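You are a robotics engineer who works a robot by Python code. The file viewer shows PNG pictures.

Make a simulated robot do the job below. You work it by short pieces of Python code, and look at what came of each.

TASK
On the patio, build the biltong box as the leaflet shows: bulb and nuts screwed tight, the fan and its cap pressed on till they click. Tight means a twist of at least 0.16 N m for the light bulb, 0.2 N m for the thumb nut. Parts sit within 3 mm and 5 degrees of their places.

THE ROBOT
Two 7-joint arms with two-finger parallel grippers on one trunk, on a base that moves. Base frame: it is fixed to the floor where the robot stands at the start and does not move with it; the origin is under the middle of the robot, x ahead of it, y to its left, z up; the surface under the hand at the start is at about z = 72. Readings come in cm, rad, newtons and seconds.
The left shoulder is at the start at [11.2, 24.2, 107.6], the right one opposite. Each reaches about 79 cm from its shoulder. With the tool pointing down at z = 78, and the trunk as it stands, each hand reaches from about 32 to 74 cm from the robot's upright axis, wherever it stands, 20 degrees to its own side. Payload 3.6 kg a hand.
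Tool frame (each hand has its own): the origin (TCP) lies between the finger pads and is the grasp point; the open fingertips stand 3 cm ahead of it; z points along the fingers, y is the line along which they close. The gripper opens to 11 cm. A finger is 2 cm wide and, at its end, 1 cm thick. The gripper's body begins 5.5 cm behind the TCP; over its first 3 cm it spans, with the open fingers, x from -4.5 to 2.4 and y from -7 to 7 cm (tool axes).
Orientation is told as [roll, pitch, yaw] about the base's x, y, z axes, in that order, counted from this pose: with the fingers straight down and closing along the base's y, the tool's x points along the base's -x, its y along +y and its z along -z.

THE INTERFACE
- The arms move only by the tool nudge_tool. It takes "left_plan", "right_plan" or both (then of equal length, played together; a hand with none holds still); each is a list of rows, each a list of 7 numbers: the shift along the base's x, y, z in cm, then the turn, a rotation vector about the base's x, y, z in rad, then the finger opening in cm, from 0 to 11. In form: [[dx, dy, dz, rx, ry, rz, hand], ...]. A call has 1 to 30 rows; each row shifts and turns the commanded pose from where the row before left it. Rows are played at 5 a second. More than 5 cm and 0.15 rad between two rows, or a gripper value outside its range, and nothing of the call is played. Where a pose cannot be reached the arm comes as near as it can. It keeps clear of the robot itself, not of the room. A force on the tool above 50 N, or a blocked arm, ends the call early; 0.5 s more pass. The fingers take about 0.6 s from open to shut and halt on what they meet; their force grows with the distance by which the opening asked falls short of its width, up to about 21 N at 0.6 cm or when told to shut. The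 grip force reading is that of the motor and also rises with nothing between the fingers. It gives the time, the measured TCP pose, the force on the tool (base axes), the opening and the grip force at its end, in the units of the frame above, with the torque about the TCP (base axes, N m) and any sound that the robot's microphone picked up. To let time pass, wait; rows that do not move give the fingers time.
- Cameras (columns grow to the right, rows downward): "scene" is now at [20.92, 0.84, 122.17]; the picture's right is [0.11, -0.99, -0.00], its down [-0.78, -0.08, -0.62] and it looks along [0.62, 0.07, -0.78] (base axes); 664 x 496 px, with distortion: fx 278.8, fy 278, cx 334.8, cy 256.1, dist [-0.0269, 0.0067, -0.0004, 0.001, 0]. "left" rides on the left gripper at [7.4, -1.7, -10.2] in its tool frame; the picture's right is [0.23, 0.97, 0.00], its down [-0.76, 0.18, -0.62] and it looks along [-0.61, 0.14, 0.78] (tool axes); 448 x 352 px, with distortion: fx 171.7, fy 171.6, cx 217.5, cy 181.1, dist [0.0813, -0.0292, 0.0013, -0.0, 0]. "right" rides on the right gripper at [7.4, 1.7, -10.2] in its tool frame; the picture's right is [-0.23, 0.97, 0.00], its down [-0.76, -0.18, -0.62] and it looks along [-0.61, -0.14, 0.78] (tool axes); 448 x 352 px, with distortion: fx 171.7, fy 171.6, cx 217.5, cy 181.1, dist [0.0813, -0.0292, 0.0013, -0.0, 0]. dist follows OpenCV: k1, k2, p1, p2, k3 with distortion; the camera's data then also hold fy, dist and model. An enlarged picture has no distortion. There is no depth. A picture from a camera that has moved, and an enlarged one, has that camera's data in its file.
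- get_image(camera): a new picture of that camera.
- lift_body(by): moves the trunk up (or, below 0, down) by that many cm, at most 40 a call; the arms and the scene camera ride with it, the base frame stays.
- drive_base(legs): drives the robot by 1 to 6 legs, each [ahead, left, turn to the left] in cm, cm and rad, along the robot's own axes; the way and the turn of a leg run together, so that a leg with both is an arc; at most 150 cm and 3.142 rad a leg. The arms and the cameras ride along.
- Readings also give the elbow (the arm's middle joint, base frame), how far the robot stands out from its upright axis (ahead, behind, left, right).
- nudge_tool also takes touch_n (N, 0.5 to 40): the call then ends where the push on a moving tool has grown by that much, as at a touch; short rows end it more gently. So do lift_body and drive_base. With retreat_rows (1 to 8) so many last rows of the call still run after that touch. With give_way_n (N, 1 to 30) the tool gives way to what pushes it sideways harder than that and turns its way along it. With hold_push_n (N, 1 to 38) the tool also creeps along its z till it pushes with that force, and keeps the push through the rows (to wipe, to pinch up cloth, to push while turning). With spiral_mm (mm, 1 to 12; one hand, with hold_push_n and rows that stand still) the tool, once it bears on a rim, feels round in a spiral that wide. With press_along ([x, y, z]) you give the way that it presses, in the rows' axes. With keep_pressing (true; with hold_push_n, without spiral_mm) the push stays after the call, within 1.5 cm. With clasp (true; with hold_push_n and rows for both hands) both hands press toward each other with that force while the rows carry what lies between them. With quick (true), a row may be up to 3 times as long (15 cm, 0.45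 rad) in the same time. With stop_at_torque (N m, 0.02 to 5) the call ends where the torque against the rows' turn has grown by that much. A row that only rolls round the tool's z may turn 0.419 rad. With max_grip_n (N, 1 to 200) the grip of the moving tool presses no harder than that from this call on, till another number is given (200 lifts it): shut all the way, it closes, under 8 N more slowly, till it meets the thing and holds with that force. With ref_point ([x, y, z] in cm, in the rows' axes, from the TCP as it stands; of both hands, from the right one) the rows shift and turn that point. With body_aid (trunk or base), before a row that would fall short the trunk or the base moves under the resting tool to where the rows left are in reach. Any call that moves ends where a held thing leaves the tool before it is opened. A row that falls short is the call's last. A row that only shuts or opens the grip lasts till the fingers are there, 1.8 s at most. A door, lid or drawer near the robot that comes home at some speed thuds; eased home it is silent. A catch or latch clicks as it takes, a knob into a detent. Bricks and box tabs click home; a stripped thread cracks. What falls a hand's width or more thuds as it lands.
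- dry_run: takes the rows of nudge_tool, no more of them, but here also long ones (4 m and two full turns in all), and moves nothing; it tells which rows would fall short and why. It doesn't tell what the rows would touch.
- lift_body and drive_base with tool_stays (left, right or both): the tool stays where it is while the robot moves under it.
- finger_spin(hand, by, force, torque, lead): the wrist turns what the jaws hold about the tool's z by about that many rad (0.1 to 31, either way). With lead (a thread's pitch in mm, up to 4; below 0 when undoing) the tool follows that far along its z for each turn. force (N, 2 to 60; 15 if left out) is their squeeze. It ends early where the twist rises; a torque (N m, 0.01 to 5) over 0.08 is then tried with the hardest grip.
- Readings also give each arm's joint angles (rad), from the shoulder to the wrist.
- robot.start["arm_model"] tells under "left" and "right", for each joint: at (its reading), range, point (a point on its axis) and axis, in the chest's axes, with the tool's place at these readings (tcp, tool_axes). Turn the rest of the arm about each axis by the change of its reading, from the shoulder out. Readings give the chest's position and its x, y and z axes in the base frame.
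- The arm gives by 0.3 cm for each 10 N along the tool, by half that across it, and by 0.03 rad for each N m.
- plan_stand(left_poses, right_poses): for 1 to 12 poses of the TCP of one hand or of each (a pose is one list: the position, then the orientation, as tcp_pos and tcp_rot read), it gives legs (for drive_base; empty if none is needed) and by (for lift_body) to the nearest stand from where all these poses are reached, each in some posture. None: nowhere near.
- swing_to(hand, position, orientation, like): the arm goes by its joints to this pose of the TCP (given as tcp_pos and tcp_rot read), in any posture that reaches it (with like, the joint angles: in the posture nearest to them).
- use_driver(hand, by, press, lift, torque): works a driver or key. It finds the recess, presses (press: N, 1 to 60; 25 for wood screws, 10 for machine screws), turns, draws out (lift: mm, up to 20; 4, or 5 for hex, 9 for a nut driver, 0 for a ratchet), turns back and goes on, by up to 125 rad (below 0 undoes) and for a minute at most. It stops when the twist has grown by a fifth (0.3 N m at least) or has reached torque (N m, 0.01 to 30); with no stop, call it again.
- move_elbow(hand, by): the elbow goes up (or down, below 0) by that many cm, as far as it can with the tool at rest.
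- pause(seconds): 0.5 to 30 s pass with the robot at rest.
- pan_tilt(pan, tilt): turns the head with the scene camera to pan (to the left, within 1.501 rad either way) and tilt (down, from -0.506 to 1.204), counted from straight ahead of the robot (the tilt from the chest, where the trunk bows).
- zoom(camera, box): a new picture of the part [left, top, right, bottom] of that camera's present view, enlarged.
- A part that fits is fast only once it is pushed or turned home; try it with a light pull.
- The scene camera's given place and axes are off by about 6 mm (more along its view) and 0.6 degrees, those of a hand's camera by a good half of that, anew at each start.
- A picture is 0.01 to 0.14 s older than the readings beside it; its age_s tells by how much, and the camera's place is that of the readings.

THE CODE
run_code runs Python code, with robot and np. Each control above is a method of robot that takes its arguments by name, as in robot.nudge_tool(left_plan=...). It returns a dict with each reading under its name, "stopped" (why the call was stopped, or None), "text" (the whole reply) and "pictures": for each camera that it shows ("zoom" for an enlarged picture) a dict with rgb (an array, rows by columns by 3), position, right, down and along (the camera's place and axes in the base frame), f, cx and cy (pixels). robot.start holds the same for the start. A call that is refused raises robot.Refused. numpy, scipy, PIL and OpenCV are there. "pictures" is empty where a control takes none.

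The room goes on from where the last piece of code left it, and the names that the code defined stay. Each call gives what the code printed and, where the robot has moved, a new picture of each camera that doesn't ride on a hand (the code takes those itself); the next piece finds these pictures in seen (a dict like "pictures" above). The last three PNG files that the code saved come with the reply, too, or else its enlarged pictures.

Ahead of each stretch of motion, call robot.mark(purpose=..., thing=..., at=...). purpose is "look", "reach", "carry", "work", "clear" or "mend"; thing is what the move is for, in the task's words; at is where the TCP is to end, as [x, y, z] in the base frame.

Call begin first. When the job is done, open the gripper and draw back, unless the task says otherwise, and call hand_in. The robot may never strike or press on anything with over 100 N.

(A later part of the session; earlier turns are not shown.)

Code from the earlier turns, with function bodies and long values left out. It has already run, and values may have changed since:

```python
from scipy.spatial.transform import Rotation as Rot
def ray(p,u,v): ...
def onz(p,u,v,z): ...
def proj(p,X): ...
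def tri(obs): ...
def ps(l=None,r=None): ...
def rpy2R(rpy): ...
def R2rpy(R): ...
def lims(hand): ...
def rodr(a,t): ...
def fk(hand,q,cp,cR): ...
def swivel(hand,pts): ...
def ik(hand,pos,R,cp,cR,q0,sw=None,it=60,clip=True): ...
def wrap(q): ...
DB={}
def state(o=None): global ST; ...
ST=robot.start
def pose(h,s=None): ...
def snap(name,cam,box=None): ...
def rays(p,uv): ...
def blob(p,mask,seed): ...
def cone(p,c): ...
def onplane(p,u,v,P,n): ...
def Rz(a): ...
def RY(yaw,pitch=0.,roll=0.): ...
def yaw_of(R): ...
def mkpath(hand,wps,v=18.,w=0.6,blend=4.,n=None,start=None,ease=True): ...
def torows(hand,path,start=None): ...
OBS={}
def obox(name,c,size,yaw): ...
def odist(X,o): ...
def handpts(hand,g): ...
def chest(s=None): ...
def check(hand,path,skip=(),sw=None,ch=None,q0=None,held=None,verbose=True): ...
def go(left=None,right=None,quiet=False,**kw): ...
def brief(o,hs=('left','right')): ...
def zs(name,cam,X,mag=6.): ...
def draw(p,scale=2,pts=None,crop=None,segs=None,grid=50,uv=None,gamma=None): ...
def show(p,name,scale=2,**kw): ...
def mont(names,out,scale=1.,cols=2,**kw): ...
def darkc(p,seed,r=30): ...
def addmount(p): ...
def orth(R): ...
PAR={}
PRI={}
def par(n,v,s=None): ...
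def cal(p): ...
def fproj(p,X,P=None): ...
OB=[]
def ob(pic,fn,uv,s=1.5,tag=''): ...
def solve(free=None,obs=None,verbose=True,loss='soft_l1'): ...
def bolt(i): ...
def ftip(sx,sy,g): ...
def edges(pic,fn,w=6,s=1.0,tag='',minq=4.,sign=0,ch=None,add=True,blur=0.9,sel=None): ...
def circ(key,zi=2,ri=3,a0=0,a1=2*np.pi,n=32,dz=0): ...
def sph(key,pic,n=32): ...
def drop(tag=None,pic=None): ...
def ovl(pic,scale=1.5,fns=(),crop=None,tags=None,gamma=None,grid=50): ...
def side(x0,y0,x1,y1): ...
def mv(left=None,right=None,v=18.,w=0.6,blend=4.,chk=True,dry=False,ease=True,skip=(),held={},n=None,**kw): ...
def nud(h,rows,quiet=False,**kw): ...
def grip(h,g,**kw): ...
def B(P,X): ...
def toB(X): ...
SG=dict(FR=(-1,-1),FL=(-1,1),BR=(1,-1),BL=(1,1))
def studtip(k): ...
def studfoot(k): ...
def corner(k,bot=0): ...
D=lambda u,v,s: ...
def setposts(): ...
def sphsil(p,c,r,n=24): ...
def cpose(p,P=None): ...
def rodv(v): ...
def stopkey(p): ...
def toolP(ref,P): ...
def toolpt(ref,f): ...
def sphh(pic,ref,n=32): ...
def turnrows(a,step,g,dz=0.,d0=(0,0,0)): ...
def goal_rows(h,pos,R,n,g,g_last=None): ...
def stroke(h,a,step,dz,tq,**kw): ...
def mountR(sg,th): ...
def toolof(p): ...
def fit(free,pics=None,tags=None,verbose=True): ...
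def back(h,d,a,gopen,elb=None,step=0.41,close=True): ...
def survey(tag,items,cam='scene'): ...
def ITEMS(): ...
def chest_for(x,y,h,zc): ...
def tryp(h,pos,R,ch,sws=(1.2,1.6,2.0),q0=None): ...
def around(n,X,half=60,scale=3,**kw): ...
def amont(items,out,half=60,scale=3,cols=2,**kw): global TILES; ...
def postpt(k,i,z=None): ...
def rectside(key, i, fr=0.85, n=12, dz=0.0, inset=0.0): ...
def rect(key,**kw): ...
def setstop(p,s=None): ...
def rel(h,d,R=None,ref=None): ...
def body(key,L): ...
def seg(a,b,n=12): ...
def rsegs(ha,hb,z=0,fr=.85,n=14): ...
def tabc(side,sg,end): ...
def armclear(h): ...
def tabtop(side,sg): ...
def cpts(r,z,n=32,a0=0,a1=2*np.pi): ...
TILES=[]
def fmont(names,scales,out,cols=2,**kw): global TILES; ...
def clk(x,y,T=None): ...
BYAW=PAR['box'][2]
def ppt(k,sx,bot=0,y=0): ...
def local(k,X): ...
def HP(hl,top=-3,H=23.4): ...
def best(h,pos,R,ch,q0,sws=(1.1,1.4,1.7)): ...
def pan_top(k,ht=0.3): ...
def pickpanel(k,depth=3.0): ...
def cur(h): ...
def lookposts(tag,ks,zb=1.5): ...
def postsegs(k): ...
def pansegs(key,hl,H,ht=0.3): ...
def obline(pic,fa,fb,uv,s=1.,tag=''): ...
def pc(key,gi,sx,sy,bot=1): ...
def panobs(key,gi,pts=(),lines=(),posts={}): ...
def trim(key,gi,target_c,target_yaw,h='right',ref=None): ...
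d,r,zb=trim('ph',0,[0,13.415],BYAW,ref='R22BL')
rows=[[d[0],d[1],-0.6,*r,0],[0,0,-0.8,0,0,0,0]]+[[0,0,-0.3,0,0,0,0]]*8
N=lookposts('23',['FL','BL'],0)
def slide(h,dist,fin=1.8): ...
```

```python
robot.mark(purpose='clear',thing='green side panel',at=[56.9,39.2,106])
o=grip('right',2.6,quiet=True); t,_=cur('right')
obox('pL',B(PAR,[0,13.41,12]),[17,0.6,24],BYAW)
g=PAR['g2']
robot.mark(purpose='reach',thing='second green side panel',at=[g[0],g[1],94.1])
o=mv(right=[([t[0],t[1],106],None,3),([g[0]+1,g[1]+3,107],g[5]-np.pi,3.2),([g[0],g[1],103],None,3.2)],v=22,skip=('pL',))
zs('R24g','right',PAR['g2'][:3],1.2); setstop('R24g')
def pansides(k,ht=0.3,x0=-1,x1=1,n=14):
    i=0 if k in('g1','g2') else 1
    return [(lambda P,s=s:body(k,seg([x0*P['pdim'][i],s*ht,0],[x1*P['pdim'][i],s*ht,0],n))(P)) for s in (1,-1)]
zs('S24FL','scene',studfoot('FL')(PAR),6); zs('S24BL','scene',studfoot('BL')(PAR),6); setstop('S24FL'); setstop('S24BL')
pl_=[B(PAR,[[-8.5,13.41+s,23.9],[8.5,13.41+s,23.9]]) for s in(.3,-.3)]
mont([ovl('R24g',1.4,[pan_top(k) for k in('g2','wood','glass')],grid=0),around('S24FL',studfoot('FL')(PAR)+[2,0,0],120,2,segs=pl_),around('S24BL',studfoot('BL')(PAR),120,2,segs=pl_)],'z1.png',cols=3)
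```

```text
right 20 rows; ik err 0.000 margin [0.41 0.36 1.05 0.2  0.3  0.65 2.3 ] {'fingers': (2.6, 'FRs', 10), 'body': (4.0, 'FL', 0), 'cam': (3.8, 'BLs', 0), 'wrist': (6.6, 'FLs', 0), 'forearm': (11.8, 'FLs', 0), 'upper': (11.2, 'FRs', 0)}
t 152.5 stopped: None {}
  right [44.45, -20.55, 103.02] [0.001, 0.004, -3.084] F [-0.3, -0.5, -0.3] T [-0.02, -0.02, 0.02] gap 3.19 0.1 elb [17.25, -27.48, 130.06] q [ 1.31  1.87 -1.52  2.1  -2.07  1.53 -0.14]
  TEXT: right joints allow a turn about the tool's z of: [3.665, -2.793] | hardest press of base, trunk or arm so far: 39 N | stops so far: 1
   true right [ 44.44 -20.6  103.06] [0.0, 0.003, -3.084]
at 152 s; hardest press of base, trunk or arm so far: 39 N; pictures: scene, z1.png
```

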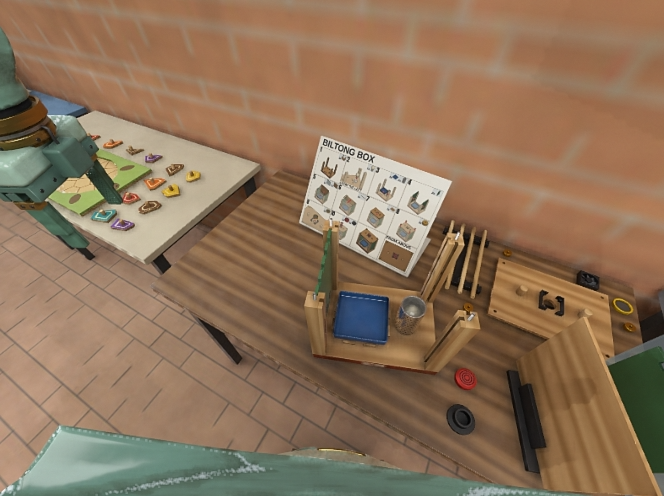

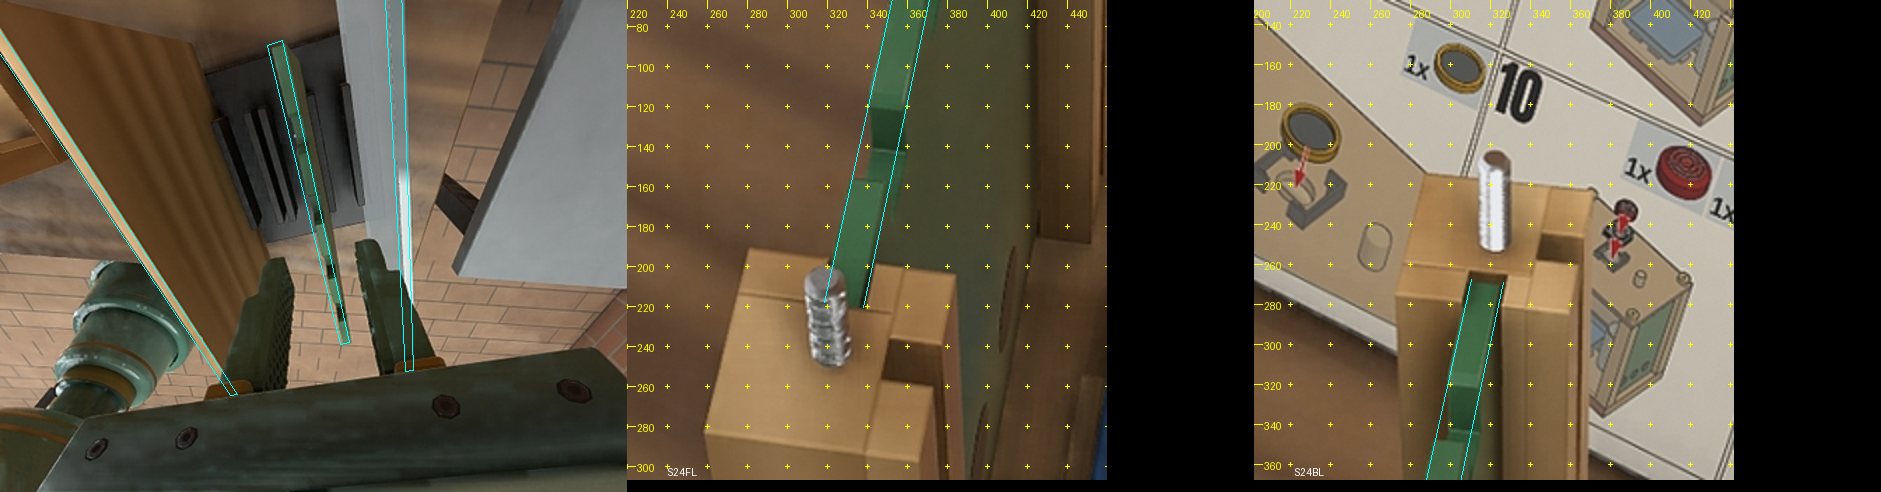

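```python
def gripanel(k,depth=3.1):
    g=PAR[k]; foot=body(k,[[0,0,-23.5]])(PAR)[0]
    o=mv(right=[([g[0],foot[1]*0.85+g[1]*0.15,g[2]-depth],g[5]-np.pi,3.0)],v=12,skip=(k,),chk=False)
    o=grip('right',0,max_grip_n=200); OBS.pop(k,None); t,R=cur('right'); print('grip at',local(k,t)); return t,local(k,t)
t,off=gripanel('g2')
L=B(PAR,[0,-13.41,0]); par('pH',[23.7,23.7],[.15,.3])
robot.mark(purpose='carry',thing='second green side panel',at=[L[0],L[1],95.3])
wr=[([t[0],t[1],100],None,None),([t[0]+1,t[1],122],None,None),([52,-4,125.5],None,None),([L[0],L[1],125],BYAW-np.pi,None),([L[0],L[1],121.5],None,None)]
o=mv(right=wr,held={'right':HP(8.5,-3.1,23.8)},v=18)
t,R=cur('right'); par('ph',[*(t+R@[0,0,off[2]]),0,0,yaw_of(R)+np.pi],[.3,.3,.2,.02,.02,.02])
N=[n for n in lookposts('25',['FR','BR']) if n[0]!='L']
amont([(n,studfoot(n[-2:])(PAR)+[0,0,1.5],dict(segs=postsegs(n[-2:])+pansegs('ph',8.5,23.7))) for n in N],'z1.png',130,1.9,2)
```

```text
t 154.3 stopped: None {}
  right [44.51, -20.23, 94.06] [-0.001, -0.002, -3.085] F [0.0, 0.1, 0.5] T [0.0, 0.0, 0.0] gap 3.06 0.1 elb [21.05, -27.95, 128.58] q [ 1.22  1.74 -1.72  2.   -2.09  1.2   0.04]
  TEXT: right joints allow a turn about the tool's z of: [2.967, -2.967] | hardest press of base, trunk or arm so far: 39 N | stops so far: 1
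   true right [ 44.46 -20.25  93.97] [-0.001, -0.002, -3.085]
t 154.8 stopped: None {}
  right [44.53, -20.22, 94.11] [-0.001, -0.002, -3.085] F [-0.5, -0.3, -0.9] T [0.03, 0.04, 0.0] gap 0.55 21.3 elb [21.05, -27.95, 128.58] q [ 1.22  1.74 -1.72  2.   -2.09  1.2   0.04]
  TEXT: right joints allow a turn about the tool's z of: [2.967, -2.967] | hardest press of base, trunk or arm so far: 39 N | stops so far: 1
grip at [ 0.04  0.27 -3.14]
right 22 rows; ik err 0.000 margin [0.34 0.1  0.92 0.4  0.79 1.05 2.57] {'fingers': (3.3, 'glass', 1), 'body': (2.0, 'glass', 0), 'cam': (6.0, 'glass', 0), 'wrist': (5.9, 'glass', 0), 'forearm': (12.1, 'glass', 0), 'upper': (27.0, 'wood', 0), 'held': (0.6, 'FRs', 21)}
t 159.6 stopped: None {}
  right [59.16, 12.73, 121.51] [-0.002, 0.0, -3.051] F [0.0, -1.2, -1.2] T [-0.01, -0.01, -0.03] gap 0.6 20.7 elb [46.4, -11.89, 131.46] q [ 1.74  0.74 -1.31  1.78 -2.32  2.38  0.22]
  TEXT: right joints allow a turn about the tool's z of: [3.142, -3.316] | hardest press of base, trunk or arm so far: 39 N | stops so far: 1
   true right [ 59.15  12.75 121.44] [-0.003, 0.0, -3.051]
at 160 s; hardest press of base, trunk or arm so far: 39 N; pictures: scene, z1.png
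```

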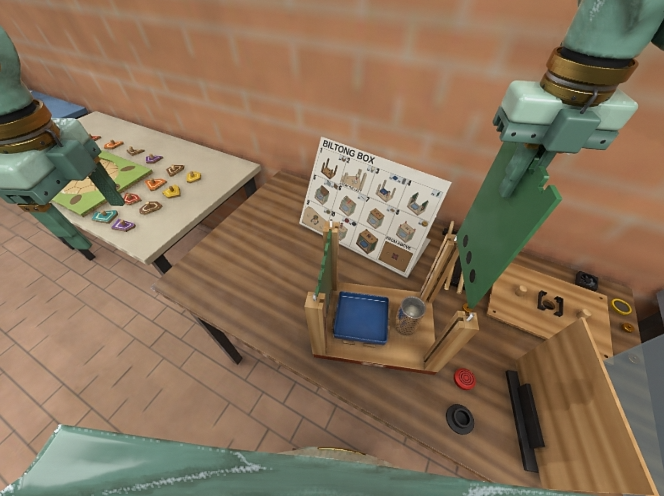

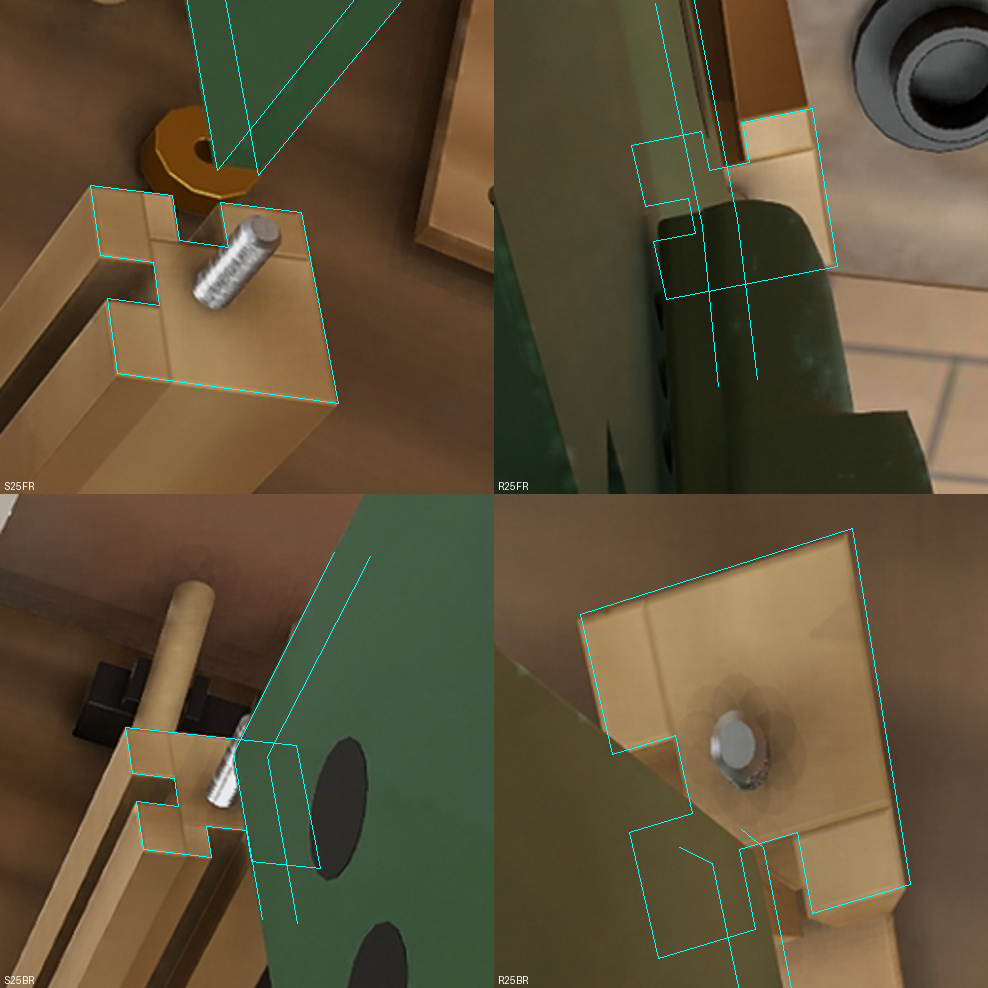

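```python
panobs('ph',0,pts=[(-1,1,(217,165)),(-1,-1,(259,171)),(1,1,(234,752)),(1,-1,(755,857))],
 lines=[('b',0,1,[(187,1),(246,830),(272,985)]),('v',-1,-1,[(400,1)]),('b',0,-1,[(690,2),(724,180),(783,985)]),('v',1,1,[(362,496),(250,718)]),('v',1,-1,[(497,648),(690,812)])],
 posts={'BR':[(8,(577,621)),(1,(849,536)),(2,(907,888)),(3,(809,917)),(9,(794,836)),(12,(673,741)),(8,(126,728)),(5,(143,849))],'FR':[(5,(90,186)),(2,(301,212)),(1,(338,403)),(8,(118,373)),(2,(810,110)),(3,(740,124))]})
d,r,zb=trim('ph',0,[0,-13.415],BYAW,ref='R25BR'); print(d,r.tolist(),zb)
assert np.linalg.norm(d)<0.6 and np.linalg.norm(r)<0.02
rows=[[d[0],d[1],-0.5,*r,0],[0,0,-0.7,0,0,0,0]]+[[0,0,-0.3,0,0,0,0]]*8
o=nud('right',rows,touch_n=2.5); print(toB(cur('right')[0]))
N=[n for n in lookposts('26',['FR','BR'],0) if n[0]!='L']
amont([(n,studfoot(n[-2:])(PAR)+[0,0,.5]) for n in N],'z1.png',130,1.3,4)
```

```text
ph [59.202, 12.765, 124.661, 0.002, 0.004, 0.09] +- [0.058, 0.069, 0.128, 0.003, 0.003, 0.001]
e_scene_12_15_71_12_3 [-0.033, 0.005, 0.013, -0.0, -0.0, 0.0] +- [0.043, 0.044, 0.044, 0.001, 0.001, 0.001]
pH [23.652, 23.7] +- [0.126, 0.3]
e_right_118_26_243_-61 [0.05, -0.047, 0.033, 0.0, 0.0, -0.001] +- [0.043, 0.042, 0.043, 0.002, 0.002, 0.001]
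cost 9.5 n 67 bad [('R25BR', 'phx', 3.0)]
corner 1 [  8.44 -13.06  26.22]
corner -1 [ -8.59 -13.09  26.29]
top ctr [  0.02 -13.11  49.91]
[ 0.02 -0.31  0.  ] [-0.001235012000215456, -0.004144553430062881, -0.001564226134014738] 26.258799722342147
t 161.7 stopped: stopped in row 7 (right hand): the force on the tool changed by as much as was asked; the commanded pose now lies on the row's line, as far along as the tool got {}
  right [59.29, 12.37, 119.23] [0.0, 0.003, -3.053] F [0.2, 0.8, -0.9] T [0.04, 0.04, 0.03] gap 0.6 21.1 elb [46.46, -12.55, 129.92] q [ 1.69  0.75 -1.31  1.8  -2.34  2.34  0.24]
  TEXT: right joints allow a turn about the tool's z of: [3.142, -3.491] | hardest press of base, trunk or arm so far: 39 N | stops so far: 1 | stopped in row 7 (right hand): the force on the tool changed by as much as was asked; the commanded pose now lies on the row's line, as far along as the tool got
[  0.04 -13.54  44.47]
at 162 s; hardest press of base, trunk or arm so far: 39 N; pictures: scene, z1.png
```

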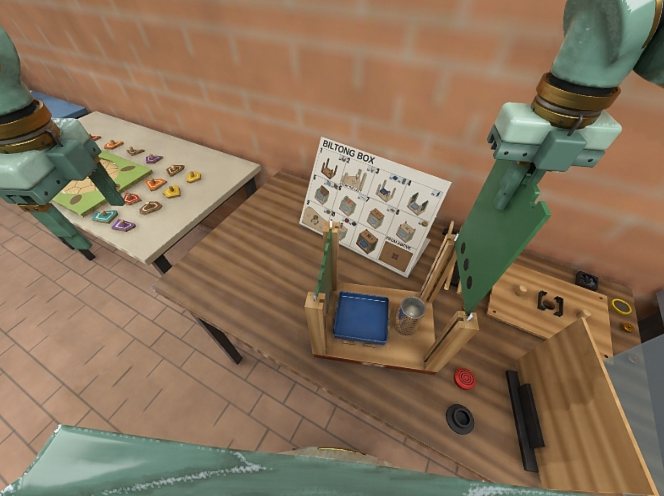

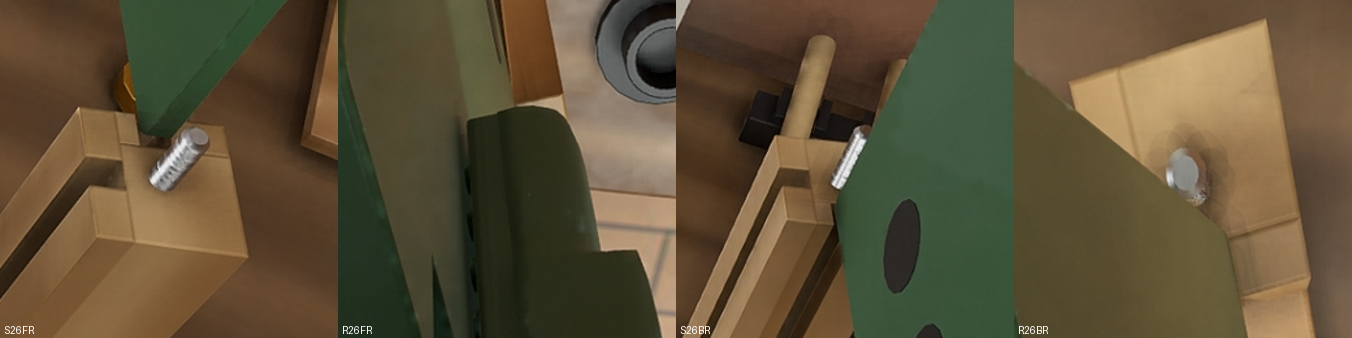

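```python
PAR['ph'][:3]+=[0.02,-0.31,-2.25]; PAR['ph'][3:]=[0,0,BYAW]; PRI['ph']=(PAR['ph'].copy(),PRI['ph'][1])
def groovept(k): return B(PAR,[SG[k][0]*8.5,SG[k][1]*13.41,24])
amont([(n,groovept(n[-2:])) for n in ('S26FR','S26BR','R26BR')],'z1.png',60,4.2,3)
```

```text
at 162 s; hardest press of base, trunk or arm so far: 39 N; pictures: z1.png
```

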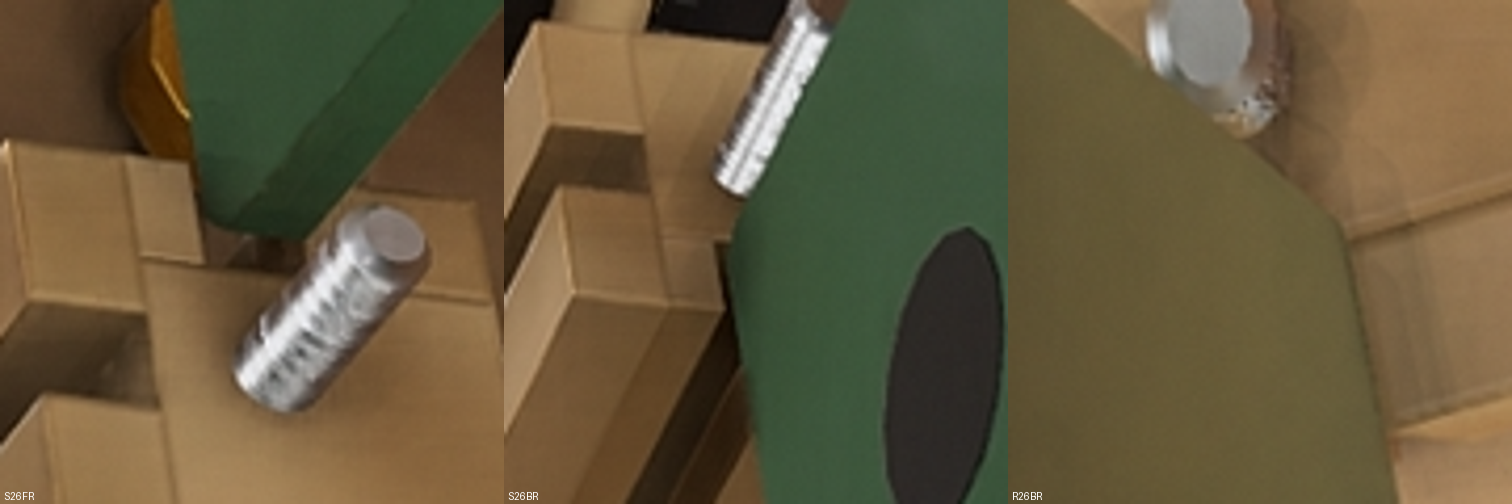

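```python
d=Rz(BYAW)@[-0.14,0.01,0]
rows=[[d[0],d[1],0.08,0,0,0.003,0],[0,0,0,0,0,0,0]]+[[0,0,-0.25,0,0,0,0]]*5
o=nud('right',rows,touch_n=3); print(toB(cur('right')[0]))
if not o['stopped']:
    zt=toB(cur('right')[0])[2]; o=slide('right',zt-20.7-1.5); print(toB(cur('right')[0]))
```

```text
t 163.6 stopped: None {}
  right [59.15, 12.35, 118.02] [-0.004, 0.003, -3.054] F [0.4, 0.3, -0.8] T [0.09, 0.05, -0.07] gap 0.6 20.3 elb [46.42, -12.44, 129.44] q [ 1.66  0.76 -1.31  1.82 -2.34  2.31  0.26]
  TEXT: right joints allow a turn about the tool's z of: [2.967, -3.491] | hardest press of base, trunk or arm so far: 39 N | stops so far: 1
[ -0.07 -13.51  43.24]
t 167.0 stopped: None {}
  right [59.24, 12.48, 97.13] [0.0, 0.002, -3.053] F [2.2, 1.9, -1.0] T [0.3, 0.02, -0.04] gap 0.6 20.8 elb [44.7, -12.6, 118.1] q [ 1.2   0.75 -1.36  1.78 -2.5   1.86  0.45]
  TEXT: right joints allow a turn about the tool's z of: [2.793, -3.665] | hardest press of base, trunk or arm so far: 39 N | stops so far: 1
t 168.0 stopped: stopped in row 3 (right hand): the force on the tool changed by as much as was asked; the commanded pose now lies on the row's line, as far along as the tool got {}
  right [59.23, 12.43, 96.79] [0.0, 0.005, -3.052] F [1.2, 2.8, -2.8] T [-0.07, -0.03, -0.09] gap 0.6 20.9 elb [44.38, -12.67, 117.88] q [ 1.19  0.75 -1.36  1.78 -2.51  1.85  0.46]
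  TEXT: right joints allow a turn about the tool's z of: [2.793, -3.84] | hardest press of base, trunk or arm so far: 39 N | stops so far: 1 | stopped in row 3 (right hand): the force on the tool changed by as much as was asked; the commanded pose now lies on the row's line, as far along as the tool got
[ -0.02 -13.49  21.98]
at 168 s; hardest press of base, trunk or arm so far: 39 N; pictures: scene
```

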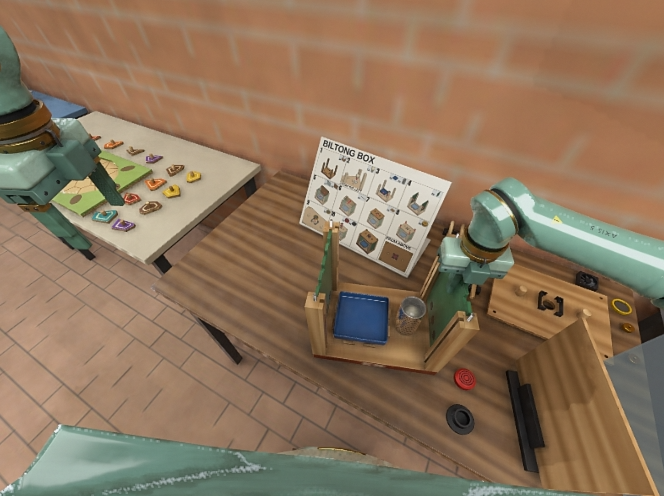

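```python
o=nud('right',[[0.02,0.07,-0.2,0,0,0,0]]+[[0,0,-0.35,0,0,0,0]]*6,touch_n=8); print(toB(cur('right')[0]))
```

```text
t 169.9 stopped: stopped in row 7 (right hand): the force on the tool changed by as much as was asked; the commanded pose now lies on the row's line, as far along as the tool got {}
  right [59.26, 12.44, 95.56] [0.002, 0.005, -3.052] F [0.7, 0.0, -0.8] T [0.0, 0.01, -0.01] gap 0.6 21.1 elb [44.44, -11.92, 116.91] q [ 1.17  0.74 -1.37  1.76 -2.52  1.83  0.46]
  TEXT: right joints allow a turn about the tool's z of: [2.793, -3.84] | hardest press of base, trunk or arm so far: 39 N | stops so far: 1 | stopped in row 7 (right hand): the force on the tool changed by as much as was asked; the commanded pose now lies on the row's line, as far along as the tool got
[  0.01 -13.48  20.73]
at 170 s; hardest press of base, trunk or arm so far: 39 N; pictures: scene
```

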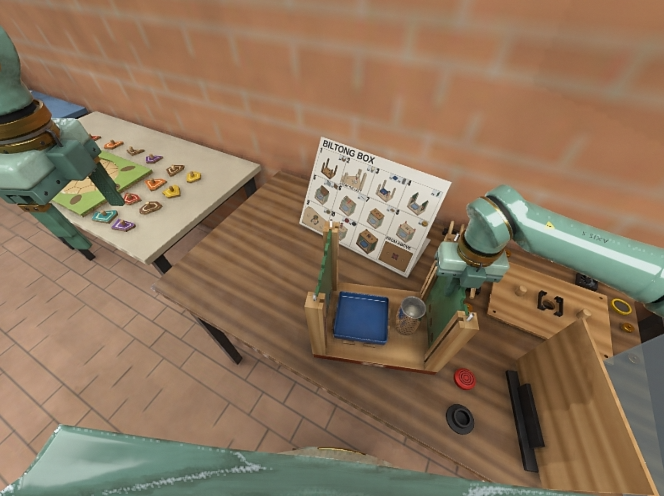

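```python
robot.mark(purpose='clear',thing='second green side panel',at=[59.2,12.4,106])
o=grip('right',2.6,quiet=True); t,_=cur('right')
obox('pR',B(PAR,[0,-13.41,12]),[17,0.6,24],BYAW)
g=PAR['wood']
robot.mark(purpose='reach',thing='wooden back panel',at=[g[0],g[1],94.1])
o=mv(right=[([t[0],t[1],106],None,3),([g[0]+1,g[1]+2,106],g[5]-np.pi,3.2),([g[0],g[1],101],None,3.2),([g[0],g[1],94],None,3.0)],v=20,skip=('pR','wood'))
o=grip('right',0,max_grip_n=200); OBS.pop('wood'); t,R=cur('right'); off=local('wood',t); print(off)
L=B(PAR,[9.4,0,0]); HPB=HP(12.5,-3.1,23.8)
wr=[([t[0],t[1],100],None,None),([t[0]+1,t[1],122],None,None),([55,6,125.5],-2.4,None),([L[0],L[1],125],BYAW-np.pi/2,None),([L[0],L[1],121.6],None,None)]
pp=mv(right=wr,held={'right':HPB},v=18,dry=True)
```

```text
right 15 rows; ik err 0.000 margin [0.6  1.15 1.2  0.15 0.17 0.75 2.55] {'fingers': (4.6, 'FR', 5), 'body': (4.0, 'FR', 0), 'cam': (3.9, 'BRs', 0), 'wrist': (6.6, 'FRs', 0), 'forearm': (11.4, 'FRs', 0), 'upper': (16.4, 'glass', 14)}
t 173.9 stopped: None {}
  right [43.83, -10.24, 94.07] [-0.002, 0.001, -3.082] F [0.5, -0.3, 0.3] T [-0.03, 0.03, 0.02] gap 3.1 0.1 elb [25.0, -27.36, 127.38] q [ 0.97  1.61 -1.49  2.23 -2.31  1.28  0.43]
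  TEXT: right joints allow a turn about the tool's z of: [2.443, -3.316] | hardest press of base, trunk or arm so far: 39 N | stops so far: 1
   true right [ 43.74 -10.19  94.04] [-0.003, -0.0, -3.083]
t 174.4 stopped: None {}
  right [43.87, -10.27, 94.06] [0.0, 0.001, -3.084] F [0.5, -0.5, -0.3] T [-0.08, 0.0, -0.03] gap 0.56 21.5 elb [25.04, -27.34, 127.36] q [ 0.97  1.6  -1.49  2.23 -2.31  1.29  0.44]
  TEXT: right joints allow a turn about the tool's z of: [2.443, -3.316] | hardest press of base, trunk or arm so far: 39 N | stops so far: 1
[ 0.12 -0.05 -3.06]
right 25 rows; ik err 0.608 margin [0.05 0.   1.25 0.15 0.57 0.9  1.75] {'fingers': (13.3, 'glass', 0), 'body': (9.4, 'glass', 0), 'cam': (12.2, 'glass', 0), 'wrist': (12.3, 'glass', 0), 'forearm': (17.0, 'glass', 0), 'upper': (25.3, 'glass', 0), 'held': (0.6, 'BLs', 24)}
every row is in reach
at 174 s; hardest press of base, trunk or arm so far: 39 N; pictures: scene
```

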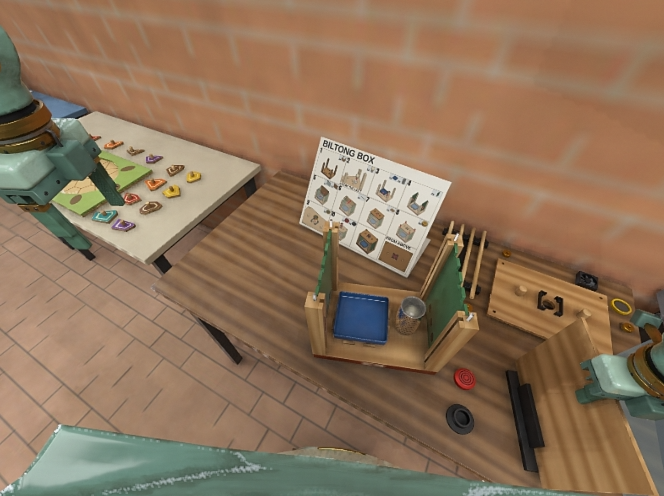

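```python
def selfchk(h,path,held,sws=(1.1,1.4,1.7)):
    for sw in sws:
        q=np.array(ST[h+'_joint angles']); m=(99,)
        for k,(p_,R_,g) in enumerate(path):
            q,e,pts=ik(h,p_,R_,*chest(),q,sw,it=25); H=p_+held@R_.T
            for nm,X,r in (('up',np.linspace(pts[1],pts[3],12),6),('fore',np.linspace(pts[3],pts[5],12),4.5)):
                d=np.linalg.norm(H[:,None]-X[None],axis=2).min()-r
                if d<m[0] and e<0.05: m=(round(d,1),nm,k)
        print('self sw',sw,m)
wr=[([t[0],t[1],100],None,None),([t[0]+6,t[1],122],None,None),([58,6,125.5],-2.4,None),([L[0],L[1],125],BYAW-np.pi/2,None),([L[0],L[1],121.6],None,None)]
pp=mkpath('right',wr,start=(*cur('right'),0)); selfchk('right',pp,HPB); Q=check('right',pp,held=HPB,sw=1.4)
```

```text
self sw 1.1 (99,)
self sw 1.4 (np.float64(5.7), 'fore', 16)
self sw 1.7 (np.float64(8.9), 'fore', 16)
right 25 rows; ik err 0.408 margin [0.24 0.55 0.   0.19 0.19 0.35 1.41] {'fingers': (13.3, 'glass', 0), 'body': (9.4, 'glass', 0), 'cam': (12.2, 'glass', 0), 'wrist': (15.4, 'glass', 0), 'forearm': (16.8, 'glass', 0), 'upper': (17.9, 'glass', 0), 'held': (0.6, 'BLs', 24)}
at 174 s; hardest press of base, trunk or arm so far: 39 N; pictures: none, as the robot has not moved
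```

```python
robot.mark(purpose='carry',thing='wooden back panel',at=[L[0],L[1],95.5])
o=mv(right=wr,chk=False,v=18)
t,R=cur('right'); par('ph',[*(t+R@[off[0],0,off[2]]),0,0,yaw_of(R)+np.pi],[.3,.3,.2,.02,.02,.02]); par('pH',[23.7,23.7],[.15,.15])
N=[n for n in lookposts('27',['BL','BR']) if n[0]!='L']
amont([(n,studfoot(n[-2:])(PAR)+[0,0,1.5],dict(segs=postsegs(n[-2:])+pansegs('ph',12.5,23.7))) for n in N],'z1.png',100,2.5,2)
```

```text
t 180.5 stopped: None {}
  right [67.21, 26.73, 121.69] [-0.004, -0.004, -1.484] F [0.4, 0.6, -2.1] T [0.0, -0.01, -0.02] gap 0.6 20.7 elb [50.16, 4.29, 134.87] q [ 1.86  0.2  -1.52  1.08 -2.2   2.19 -1.4 ]
  TEXT: right joints allow a turn about the tool's z of: [4.712, -1.571] | hardest press of base, trunk or arm so far: 39 N | stops so far: 1
   true right [ 67.22  26.69 121.69] [-0.002, -0.004, -1.484]
at 181 s; hardest press of base, trunk or arm so far: 39 N; pictures: scene, z1.png
```

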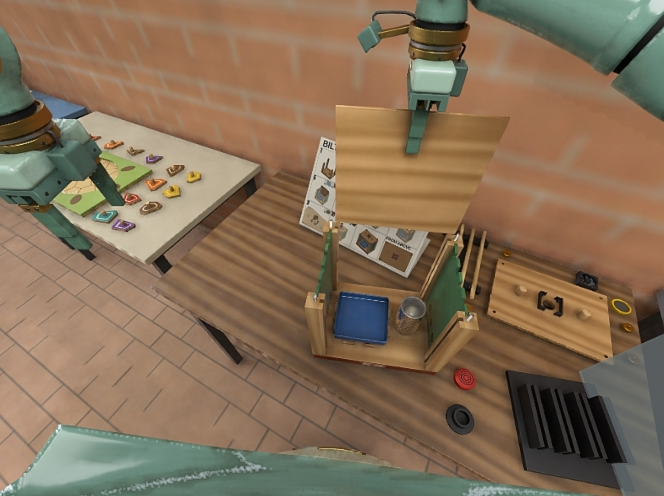

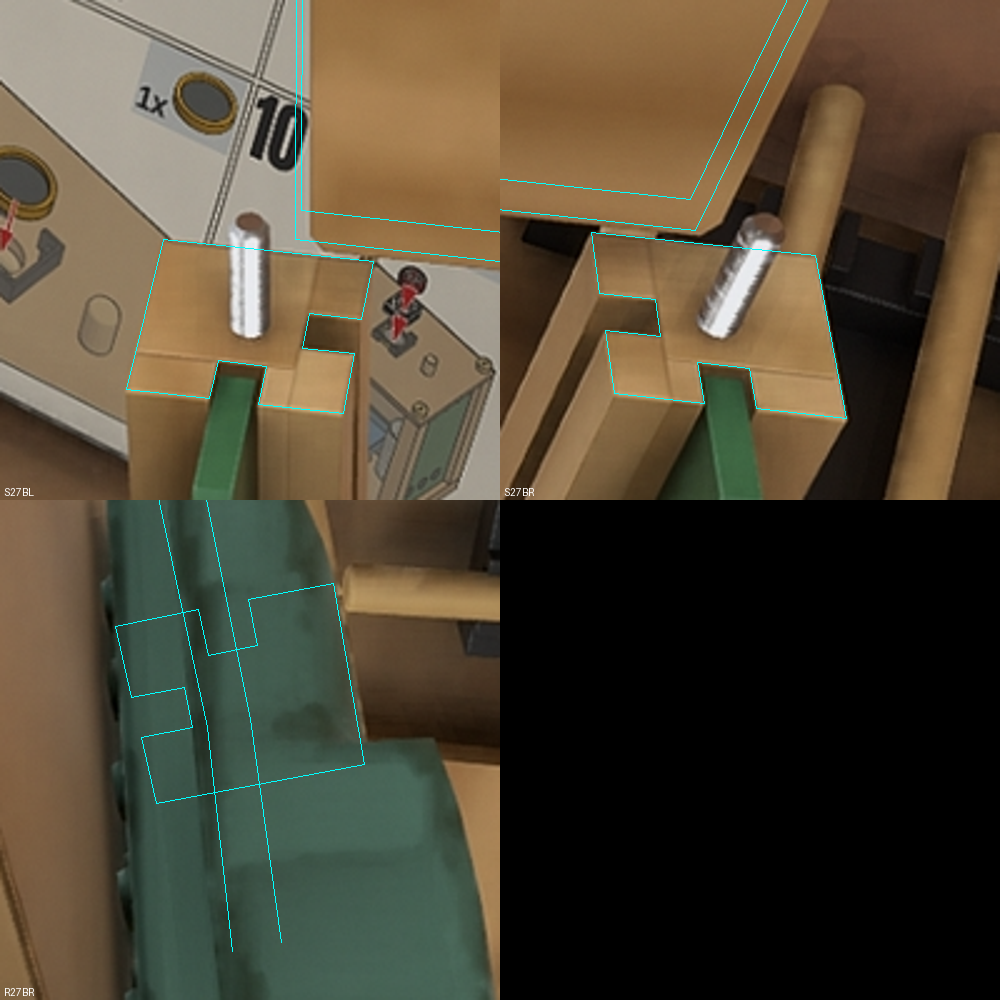

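```python
zs('R27e','right',B(PAR,[10,4,22]),2.6); setstop('R27e'); zs('S27top','scene',B(PAR,[9.4,0,40]),1.9); setstop('S27top')
def boxsegs(): 
    s=[np.array([postpt(k,i,0)(PAR),postpt(k,i)(PAR)]) for k in('BL','BR') for i in(1,8,7)]
    return s+[B(PAR,[[11,15,0],[11,-15,0]])]
def pansegs2(key,hl,H,ht=0.3): return [body(key,[[-hl,y,0],[-hl,y,-H],[0,y,-H],[hl,y,-H],[hl,y,0]])(PAR) for y in(ht,-ht)]
TA=list(TILES)
TB_=fmont(['R27e','S27top'],[2,1.3],'z1.png',segs=boxsegs()+pansegs2('ph',12.5,23.7))
```

```text
at 181 s; hardest press of base, trunk or arm so far: 39 N; pictures: z1.png
```

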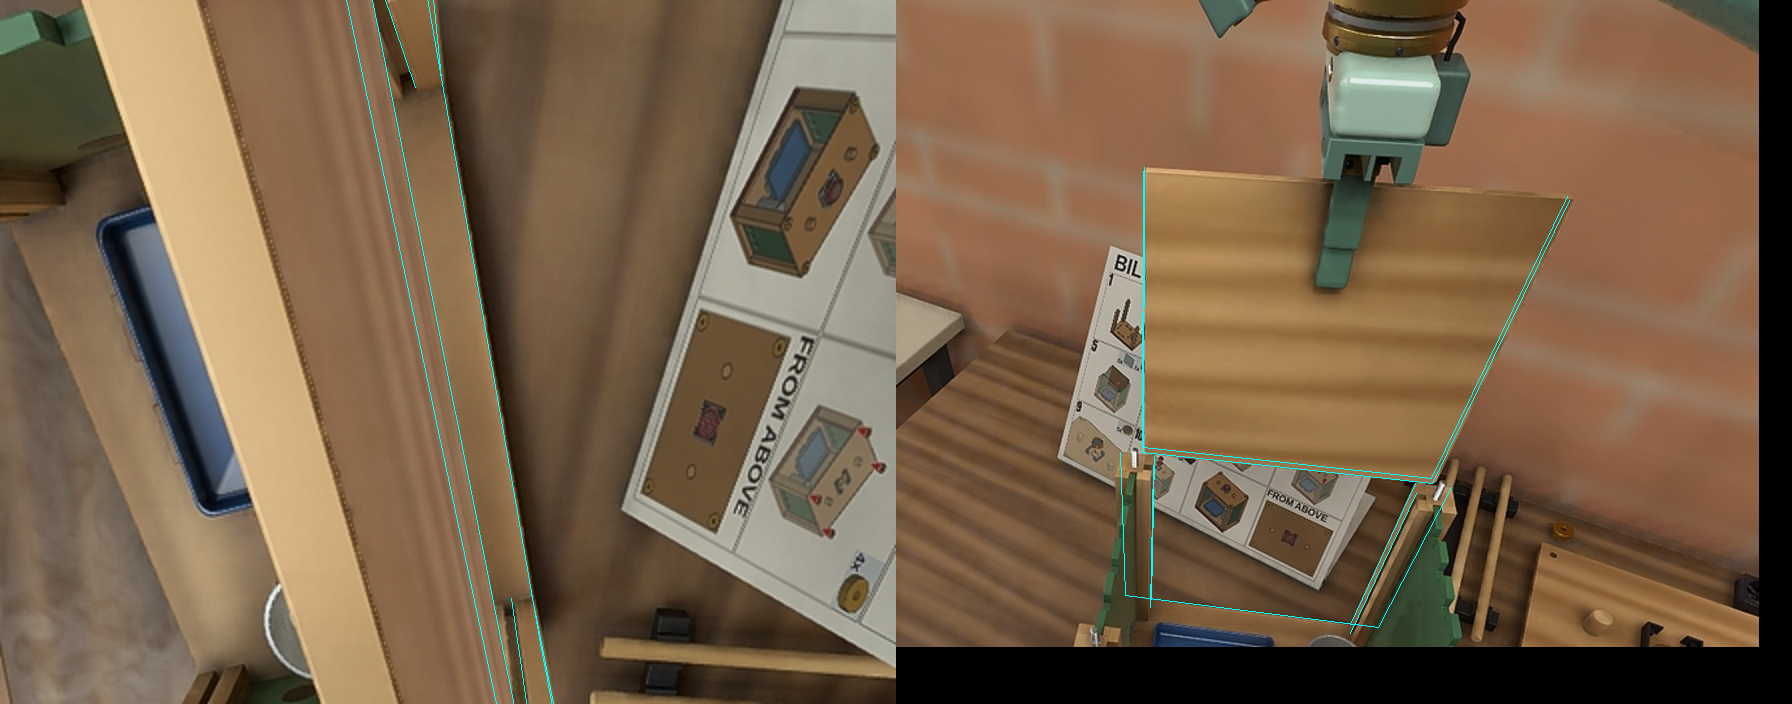

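```python
def pline(key,gi,kind,sx,sy,f0=0,f1=1,n=12):
    def fn(P):
        if kind=='v': a,b=pc(key,gi,sx,sy)(P),pc(key,gi,sx,sy,0)(P)
        elif kind=='b': a,b=pc(key,gi,-1,sy)(P),pc(key,gi,1,sy)(P)
        else: a,b=pc(key,gi,-1,sy,0)(P),pc(key,gi,1,sy,0)(P)
        return a+np.linspace(f0,f1,n)[:,None]*(b-a)
    return fn
def bline(a,b,n=12): return lambda P:B(P,seg(a,b,n))
def postline(k,i,j,n=6,f=(0.15,0.85)): return lambda P:postpt(k,i)(P)+np.linspace(*f,n)[:,None]*(postpt(k,j)(P)-postpt(k,i)(P))
def droptag(pre): OB[:]=[o for o in OB if not o[5].startswith(pre)]
droptag('phx'); TILES=TA
for kind,sx,sy,xys in [('v',1,1,[(310,5),(310,200)]),('v',-1,1,[(828,3),(740,195)]),('b',0,1,[(400,253),(495,263),(505,213),(640,227)])]:
    for xy in xys:
        n,uv=clk(*xy)
        if kind=='v': obline(n,pc('ph',1,sx,sy),pc('ph',1,sx,sy,0),uv,1.,'phx')
        else: obline(n,pc('ph',1,1,sy),pc('ph',1,-1,sy),uv,1.,'phx')
for it in range(2):
    for n,k in (('S27BL','BL'),('S27BR','BR')):
        for i,j in ((1,2),(2,3),(4,5),(5,6),(7,8)): edges(n,postline(k,i,j),w=2.5,tag='phxp%d'%i,minq=5)
    edges('R27e',pline('ph',1,'b',0,-1,0.12,0.85,20),w=4,tag='phxb',minq=3)
    edges('R27e',pline('ph',1,'t',0,1,0.6,0.8,14),w=12 if it==0 else 5,tag='phxt',minq=8,s=2)
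    edges('R27e',bline([11,-11,0],[11,11,0]),w=3,tag='phxbase',minq=4)
    edges('S27top',pline('ph',1,'v',1,1,0.55,0.95),w=3,tag='phxl'); edges('S27top',pline('ph',1,'v',-1,1,0.3,0.95),w=4,tag='phxr'); edges('S27top',pline('ph',1,'t',0,-1,0.62,0.95),w=3,tag='phxt')
    fit(['ph','pH',setstop('R27e'),setstop('S27top')],tags='phx',verbose=it==1)
for sx in (1,-1): print('corner',sx,toB(pc('ph',1,sx,0)(PAR)))
print(toB(PAR['ph'][:3]),toB(toolP('R27e',PAR)[0]))
d,r,zb=trim('ph',1,[9.4,0],BYAW+np.pi/2,ref='R27e'); print(d,r.tolist(),zb)
mont([ovl('R27e',1.6,[pline('ph',1,'b',0,-1)],grid=0,crop=[40,0,320,352])],'z1.png')
```

```text
ph [67.217, 26.712, 124.829, 0.003, 0.005, 1.654] +- [0.058, 0.044, 0.041, 0.002, 0.002, 0.003]
e_scene_12_15_71_12_3 [0.005, -0.017, 0.008, 0.0, -0.0, 0.001] +- [0.036, 0.047, 0.035, 0.001, 0.001, 0.001]
pH [23.7, 23.713] +- [0.15, 0.047]
e_right_134_53_243_-30 [-0.023, -0.002, -0.011, -0.0, 0.001, -0.001] +- [0.06, 0.12, 0.099, 0.002, 0.001, 0.002]
cost 17.8 n 150 bad []
corner 1 [ 9.24 12.46 26.3 ]
corner -1 [  9.11 -12.55  26.43]
[ 9.23  0.07 50.08] [ 9.22  0.   46.92]
[ 0.18 -0.04  0.  ] [0.005298257000526787, -0.0020756623983925206, 0.0050966848135856665] 26.366197716722752
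at 181 s; hardest press of base, trunk or arm so far: 39 N; pictures: z1.png
```

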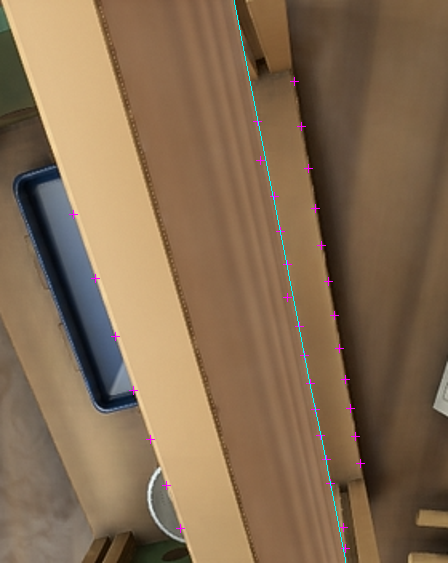

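```python
def enter(d,r,zb,depth=1.2):
    assert np.linalg.norm(d)<0.7 and np.linalg.norm(r)<0.02
    gap=zb-24.0; n=int(np.ceil((0.9+depth)/0.3))
    rows=[[d[0],d[1],-(gap-0.9)*0.45,*r,0],[0,0,-(gap-0.9)*0.55,0,0,0,0]]+[[0,0,-0.3,0,0,0,0]]*n
    o=nud('right',rows,touch_n=3); print(toB(cur('right')[0])); return o
def slide(h,dist,fin=1.8):
    n=int(np.ceil(dist/1.6))+1; w=np.ones(n); w[0]=w[-1]=0.5; w/=w.sum()
    o=nud(h,[[0,0,-dist*x,0,0,0,0] for x in w])
    if o['stopped']: return o
    F=np.array(o[h+'_wrist_force']); c=np.where(np.abs(F[:2])>1.5,F[:2]*0.025,0).clip(-.12,.12)
    return nud(h,[[c[0],c[1],-0.3,0,0,0,0]]+[[0,0,-0.35,0,0,0,0]]*int(np.ceil((fin+0.6)/0.35)),touch_n=9)
o=enter(d,r,zb)
if not o['stopped']:
    zt=toB(cur('right')[0])[2]; o=slide('right',zt-20.7-1.3); print(toB(cur('right')[0]))
else:
    N=[n for n in lookposts('28',['BL','BR'],0) if n[0]=='S']; amont([(n,B(PAR,[9.4,12.5*SG[n[-2:]][1],24])) for n in N],'z1.png',55,4.2,2)
```

```text
t 183.2 stopped: None {}
  right [67.47, 26.74, 117.82] [0.004, 0.003, -1.476] F [0.4, 0.6, -2.1] T [0.03, 0.01, -0.12] gap 0.6 21.3 elb [50.65, 3.1, 132.66] q [ 1.78  0.23 -1.5   1.14 -2.21  2.1  -1.33]
  TEXT: right joints allow a turn about the tool's z of: [4.538, -1.745] | hardest press of base, trunk or arm so far: 39 N | stops so far: 1
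[ 9.4  -0.01 43.02]
t 186.5 stopped: None {}
  right [67.47, 26.73, 96.61] [0.0, 0.004, -1.477] F [0.9, 3.7, -1.8] T [-0.23, -0.01, -0.27] gap 0.6 20.8 elb [49.81, 3.99, 120.15] q [ 1.37  0.2  -1.52  1.07 -2.33  1.72 -1.19]
  TEXT: right joints allow a turn about the tool's z of: [4.363, -1.92] | hardest press of base, trunk or arm so far: 39 N | stops so far: 1
t 188.2 stopped: stopped in row 6 (right hand): the force on the tool changed by as much as was asked; the commanded pose now lies on the row's line, as far along as the tool got {}
  right [67.47, 26.77, 95.28] [0.0, 0.002, -1.477] F [0.6, -1.1, -0.1] T [-0.09, -0.03, -0.17] gap 0.6 20.8 elb [49.4, 4.67, 119.63] q [ 1.35  0.19 -1.53  1.04 -2.33  1.7  -1.18]
  TEXT: right joints allow a turn about the tool's z of: [4.363, -1.92] | hardest press of base, trunk or arm so far: 39 N | stops so far: 1 | stopped in row 6 (right hand): the force on the tool changed by as much as was asked; the commanded pose now lies on the row's line, as far along as the tool got
[ 9.44  0.08 20.63]
at 188 s; hardest press of base, trunk or arm so far: 39 N; pictures: scene
```

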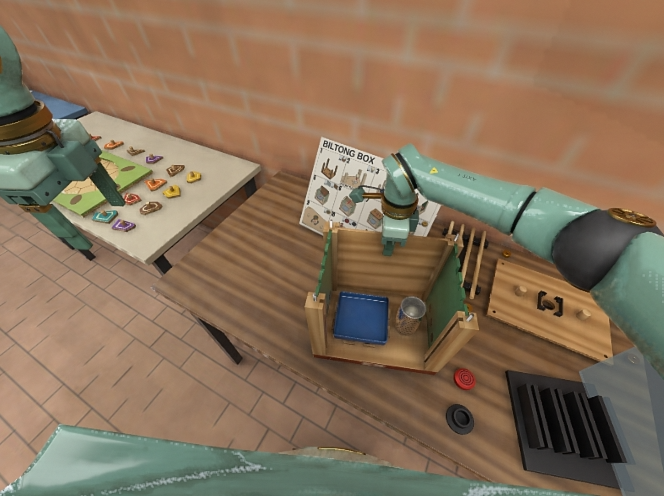

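```python
robot.mark(purpose='clear',thing='wooden back panel',at=[67.4,26.7,106])
o=grip('right',2.6,quiet=True); t,_=cur('right')
obox('pB',B(PAR,[9.4,0,12]),[0.6,25,24],BYAW)
g=PAR['glass']
robot.mark(purpose='reach',thing='clear front pane',at=[g[0],g[1],94.1])
o=mv(right=[([t[0],t[1],106.5],None,3),([g[0]+1,g[1]+3,106.5],g[5]-np.pi,3.2),([g[0],g[1],101],None,3.2),([g[0],g[1]+0.05,94.1],None,3.0)],v=22,skip=('pB','glass'))
zs('R29g','right',PAR['glass'][:3],1.2); setstop('R29g')
mont([ovl('R29g',1.2,[pan_top('glass')],grid=0)],'z1.png')
```

```text
right 22 rows; ik err 0.000 margin [0.17 0.59 1.04 0.39 0.36 0.84 1.79] {'fingers': (4.4, 'BRs', 6), 'body': (7.7, 'BR', 0), 'cam': (4.9, 'BLs', 0), 'wrist': (9.6, 'BL', 0), 'forearm': (13.1, 'BRs', 0), 'upper': (14.3, 'FRs', 0)}
t 194.4 stopped: None {}
  right [44.6, -25.1, 94.12] [0.007, 0.0, -3.09] F [-1.0, -0.8, -0.6] T [0.02, -0.01, 0.05] gap 2.98 0.1 elb [20.72, -27.65, 129.54] q [ 1.14  1.76 -1.67  1.85 -1.97  1.14 -0.12]
  TEXT: right joints allow a turn about the tool's z of: [3.142, -2.793] | hardest press of base, trunk or arm so far: 39 N | stops so far: 1
   true right [ 44.51 -25.15  94.04] [0.007, 0.0, -3.089]
at 194 s; hardest press of base, trunk or arm so far: 39 N; pictures: scene, z1.png
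```

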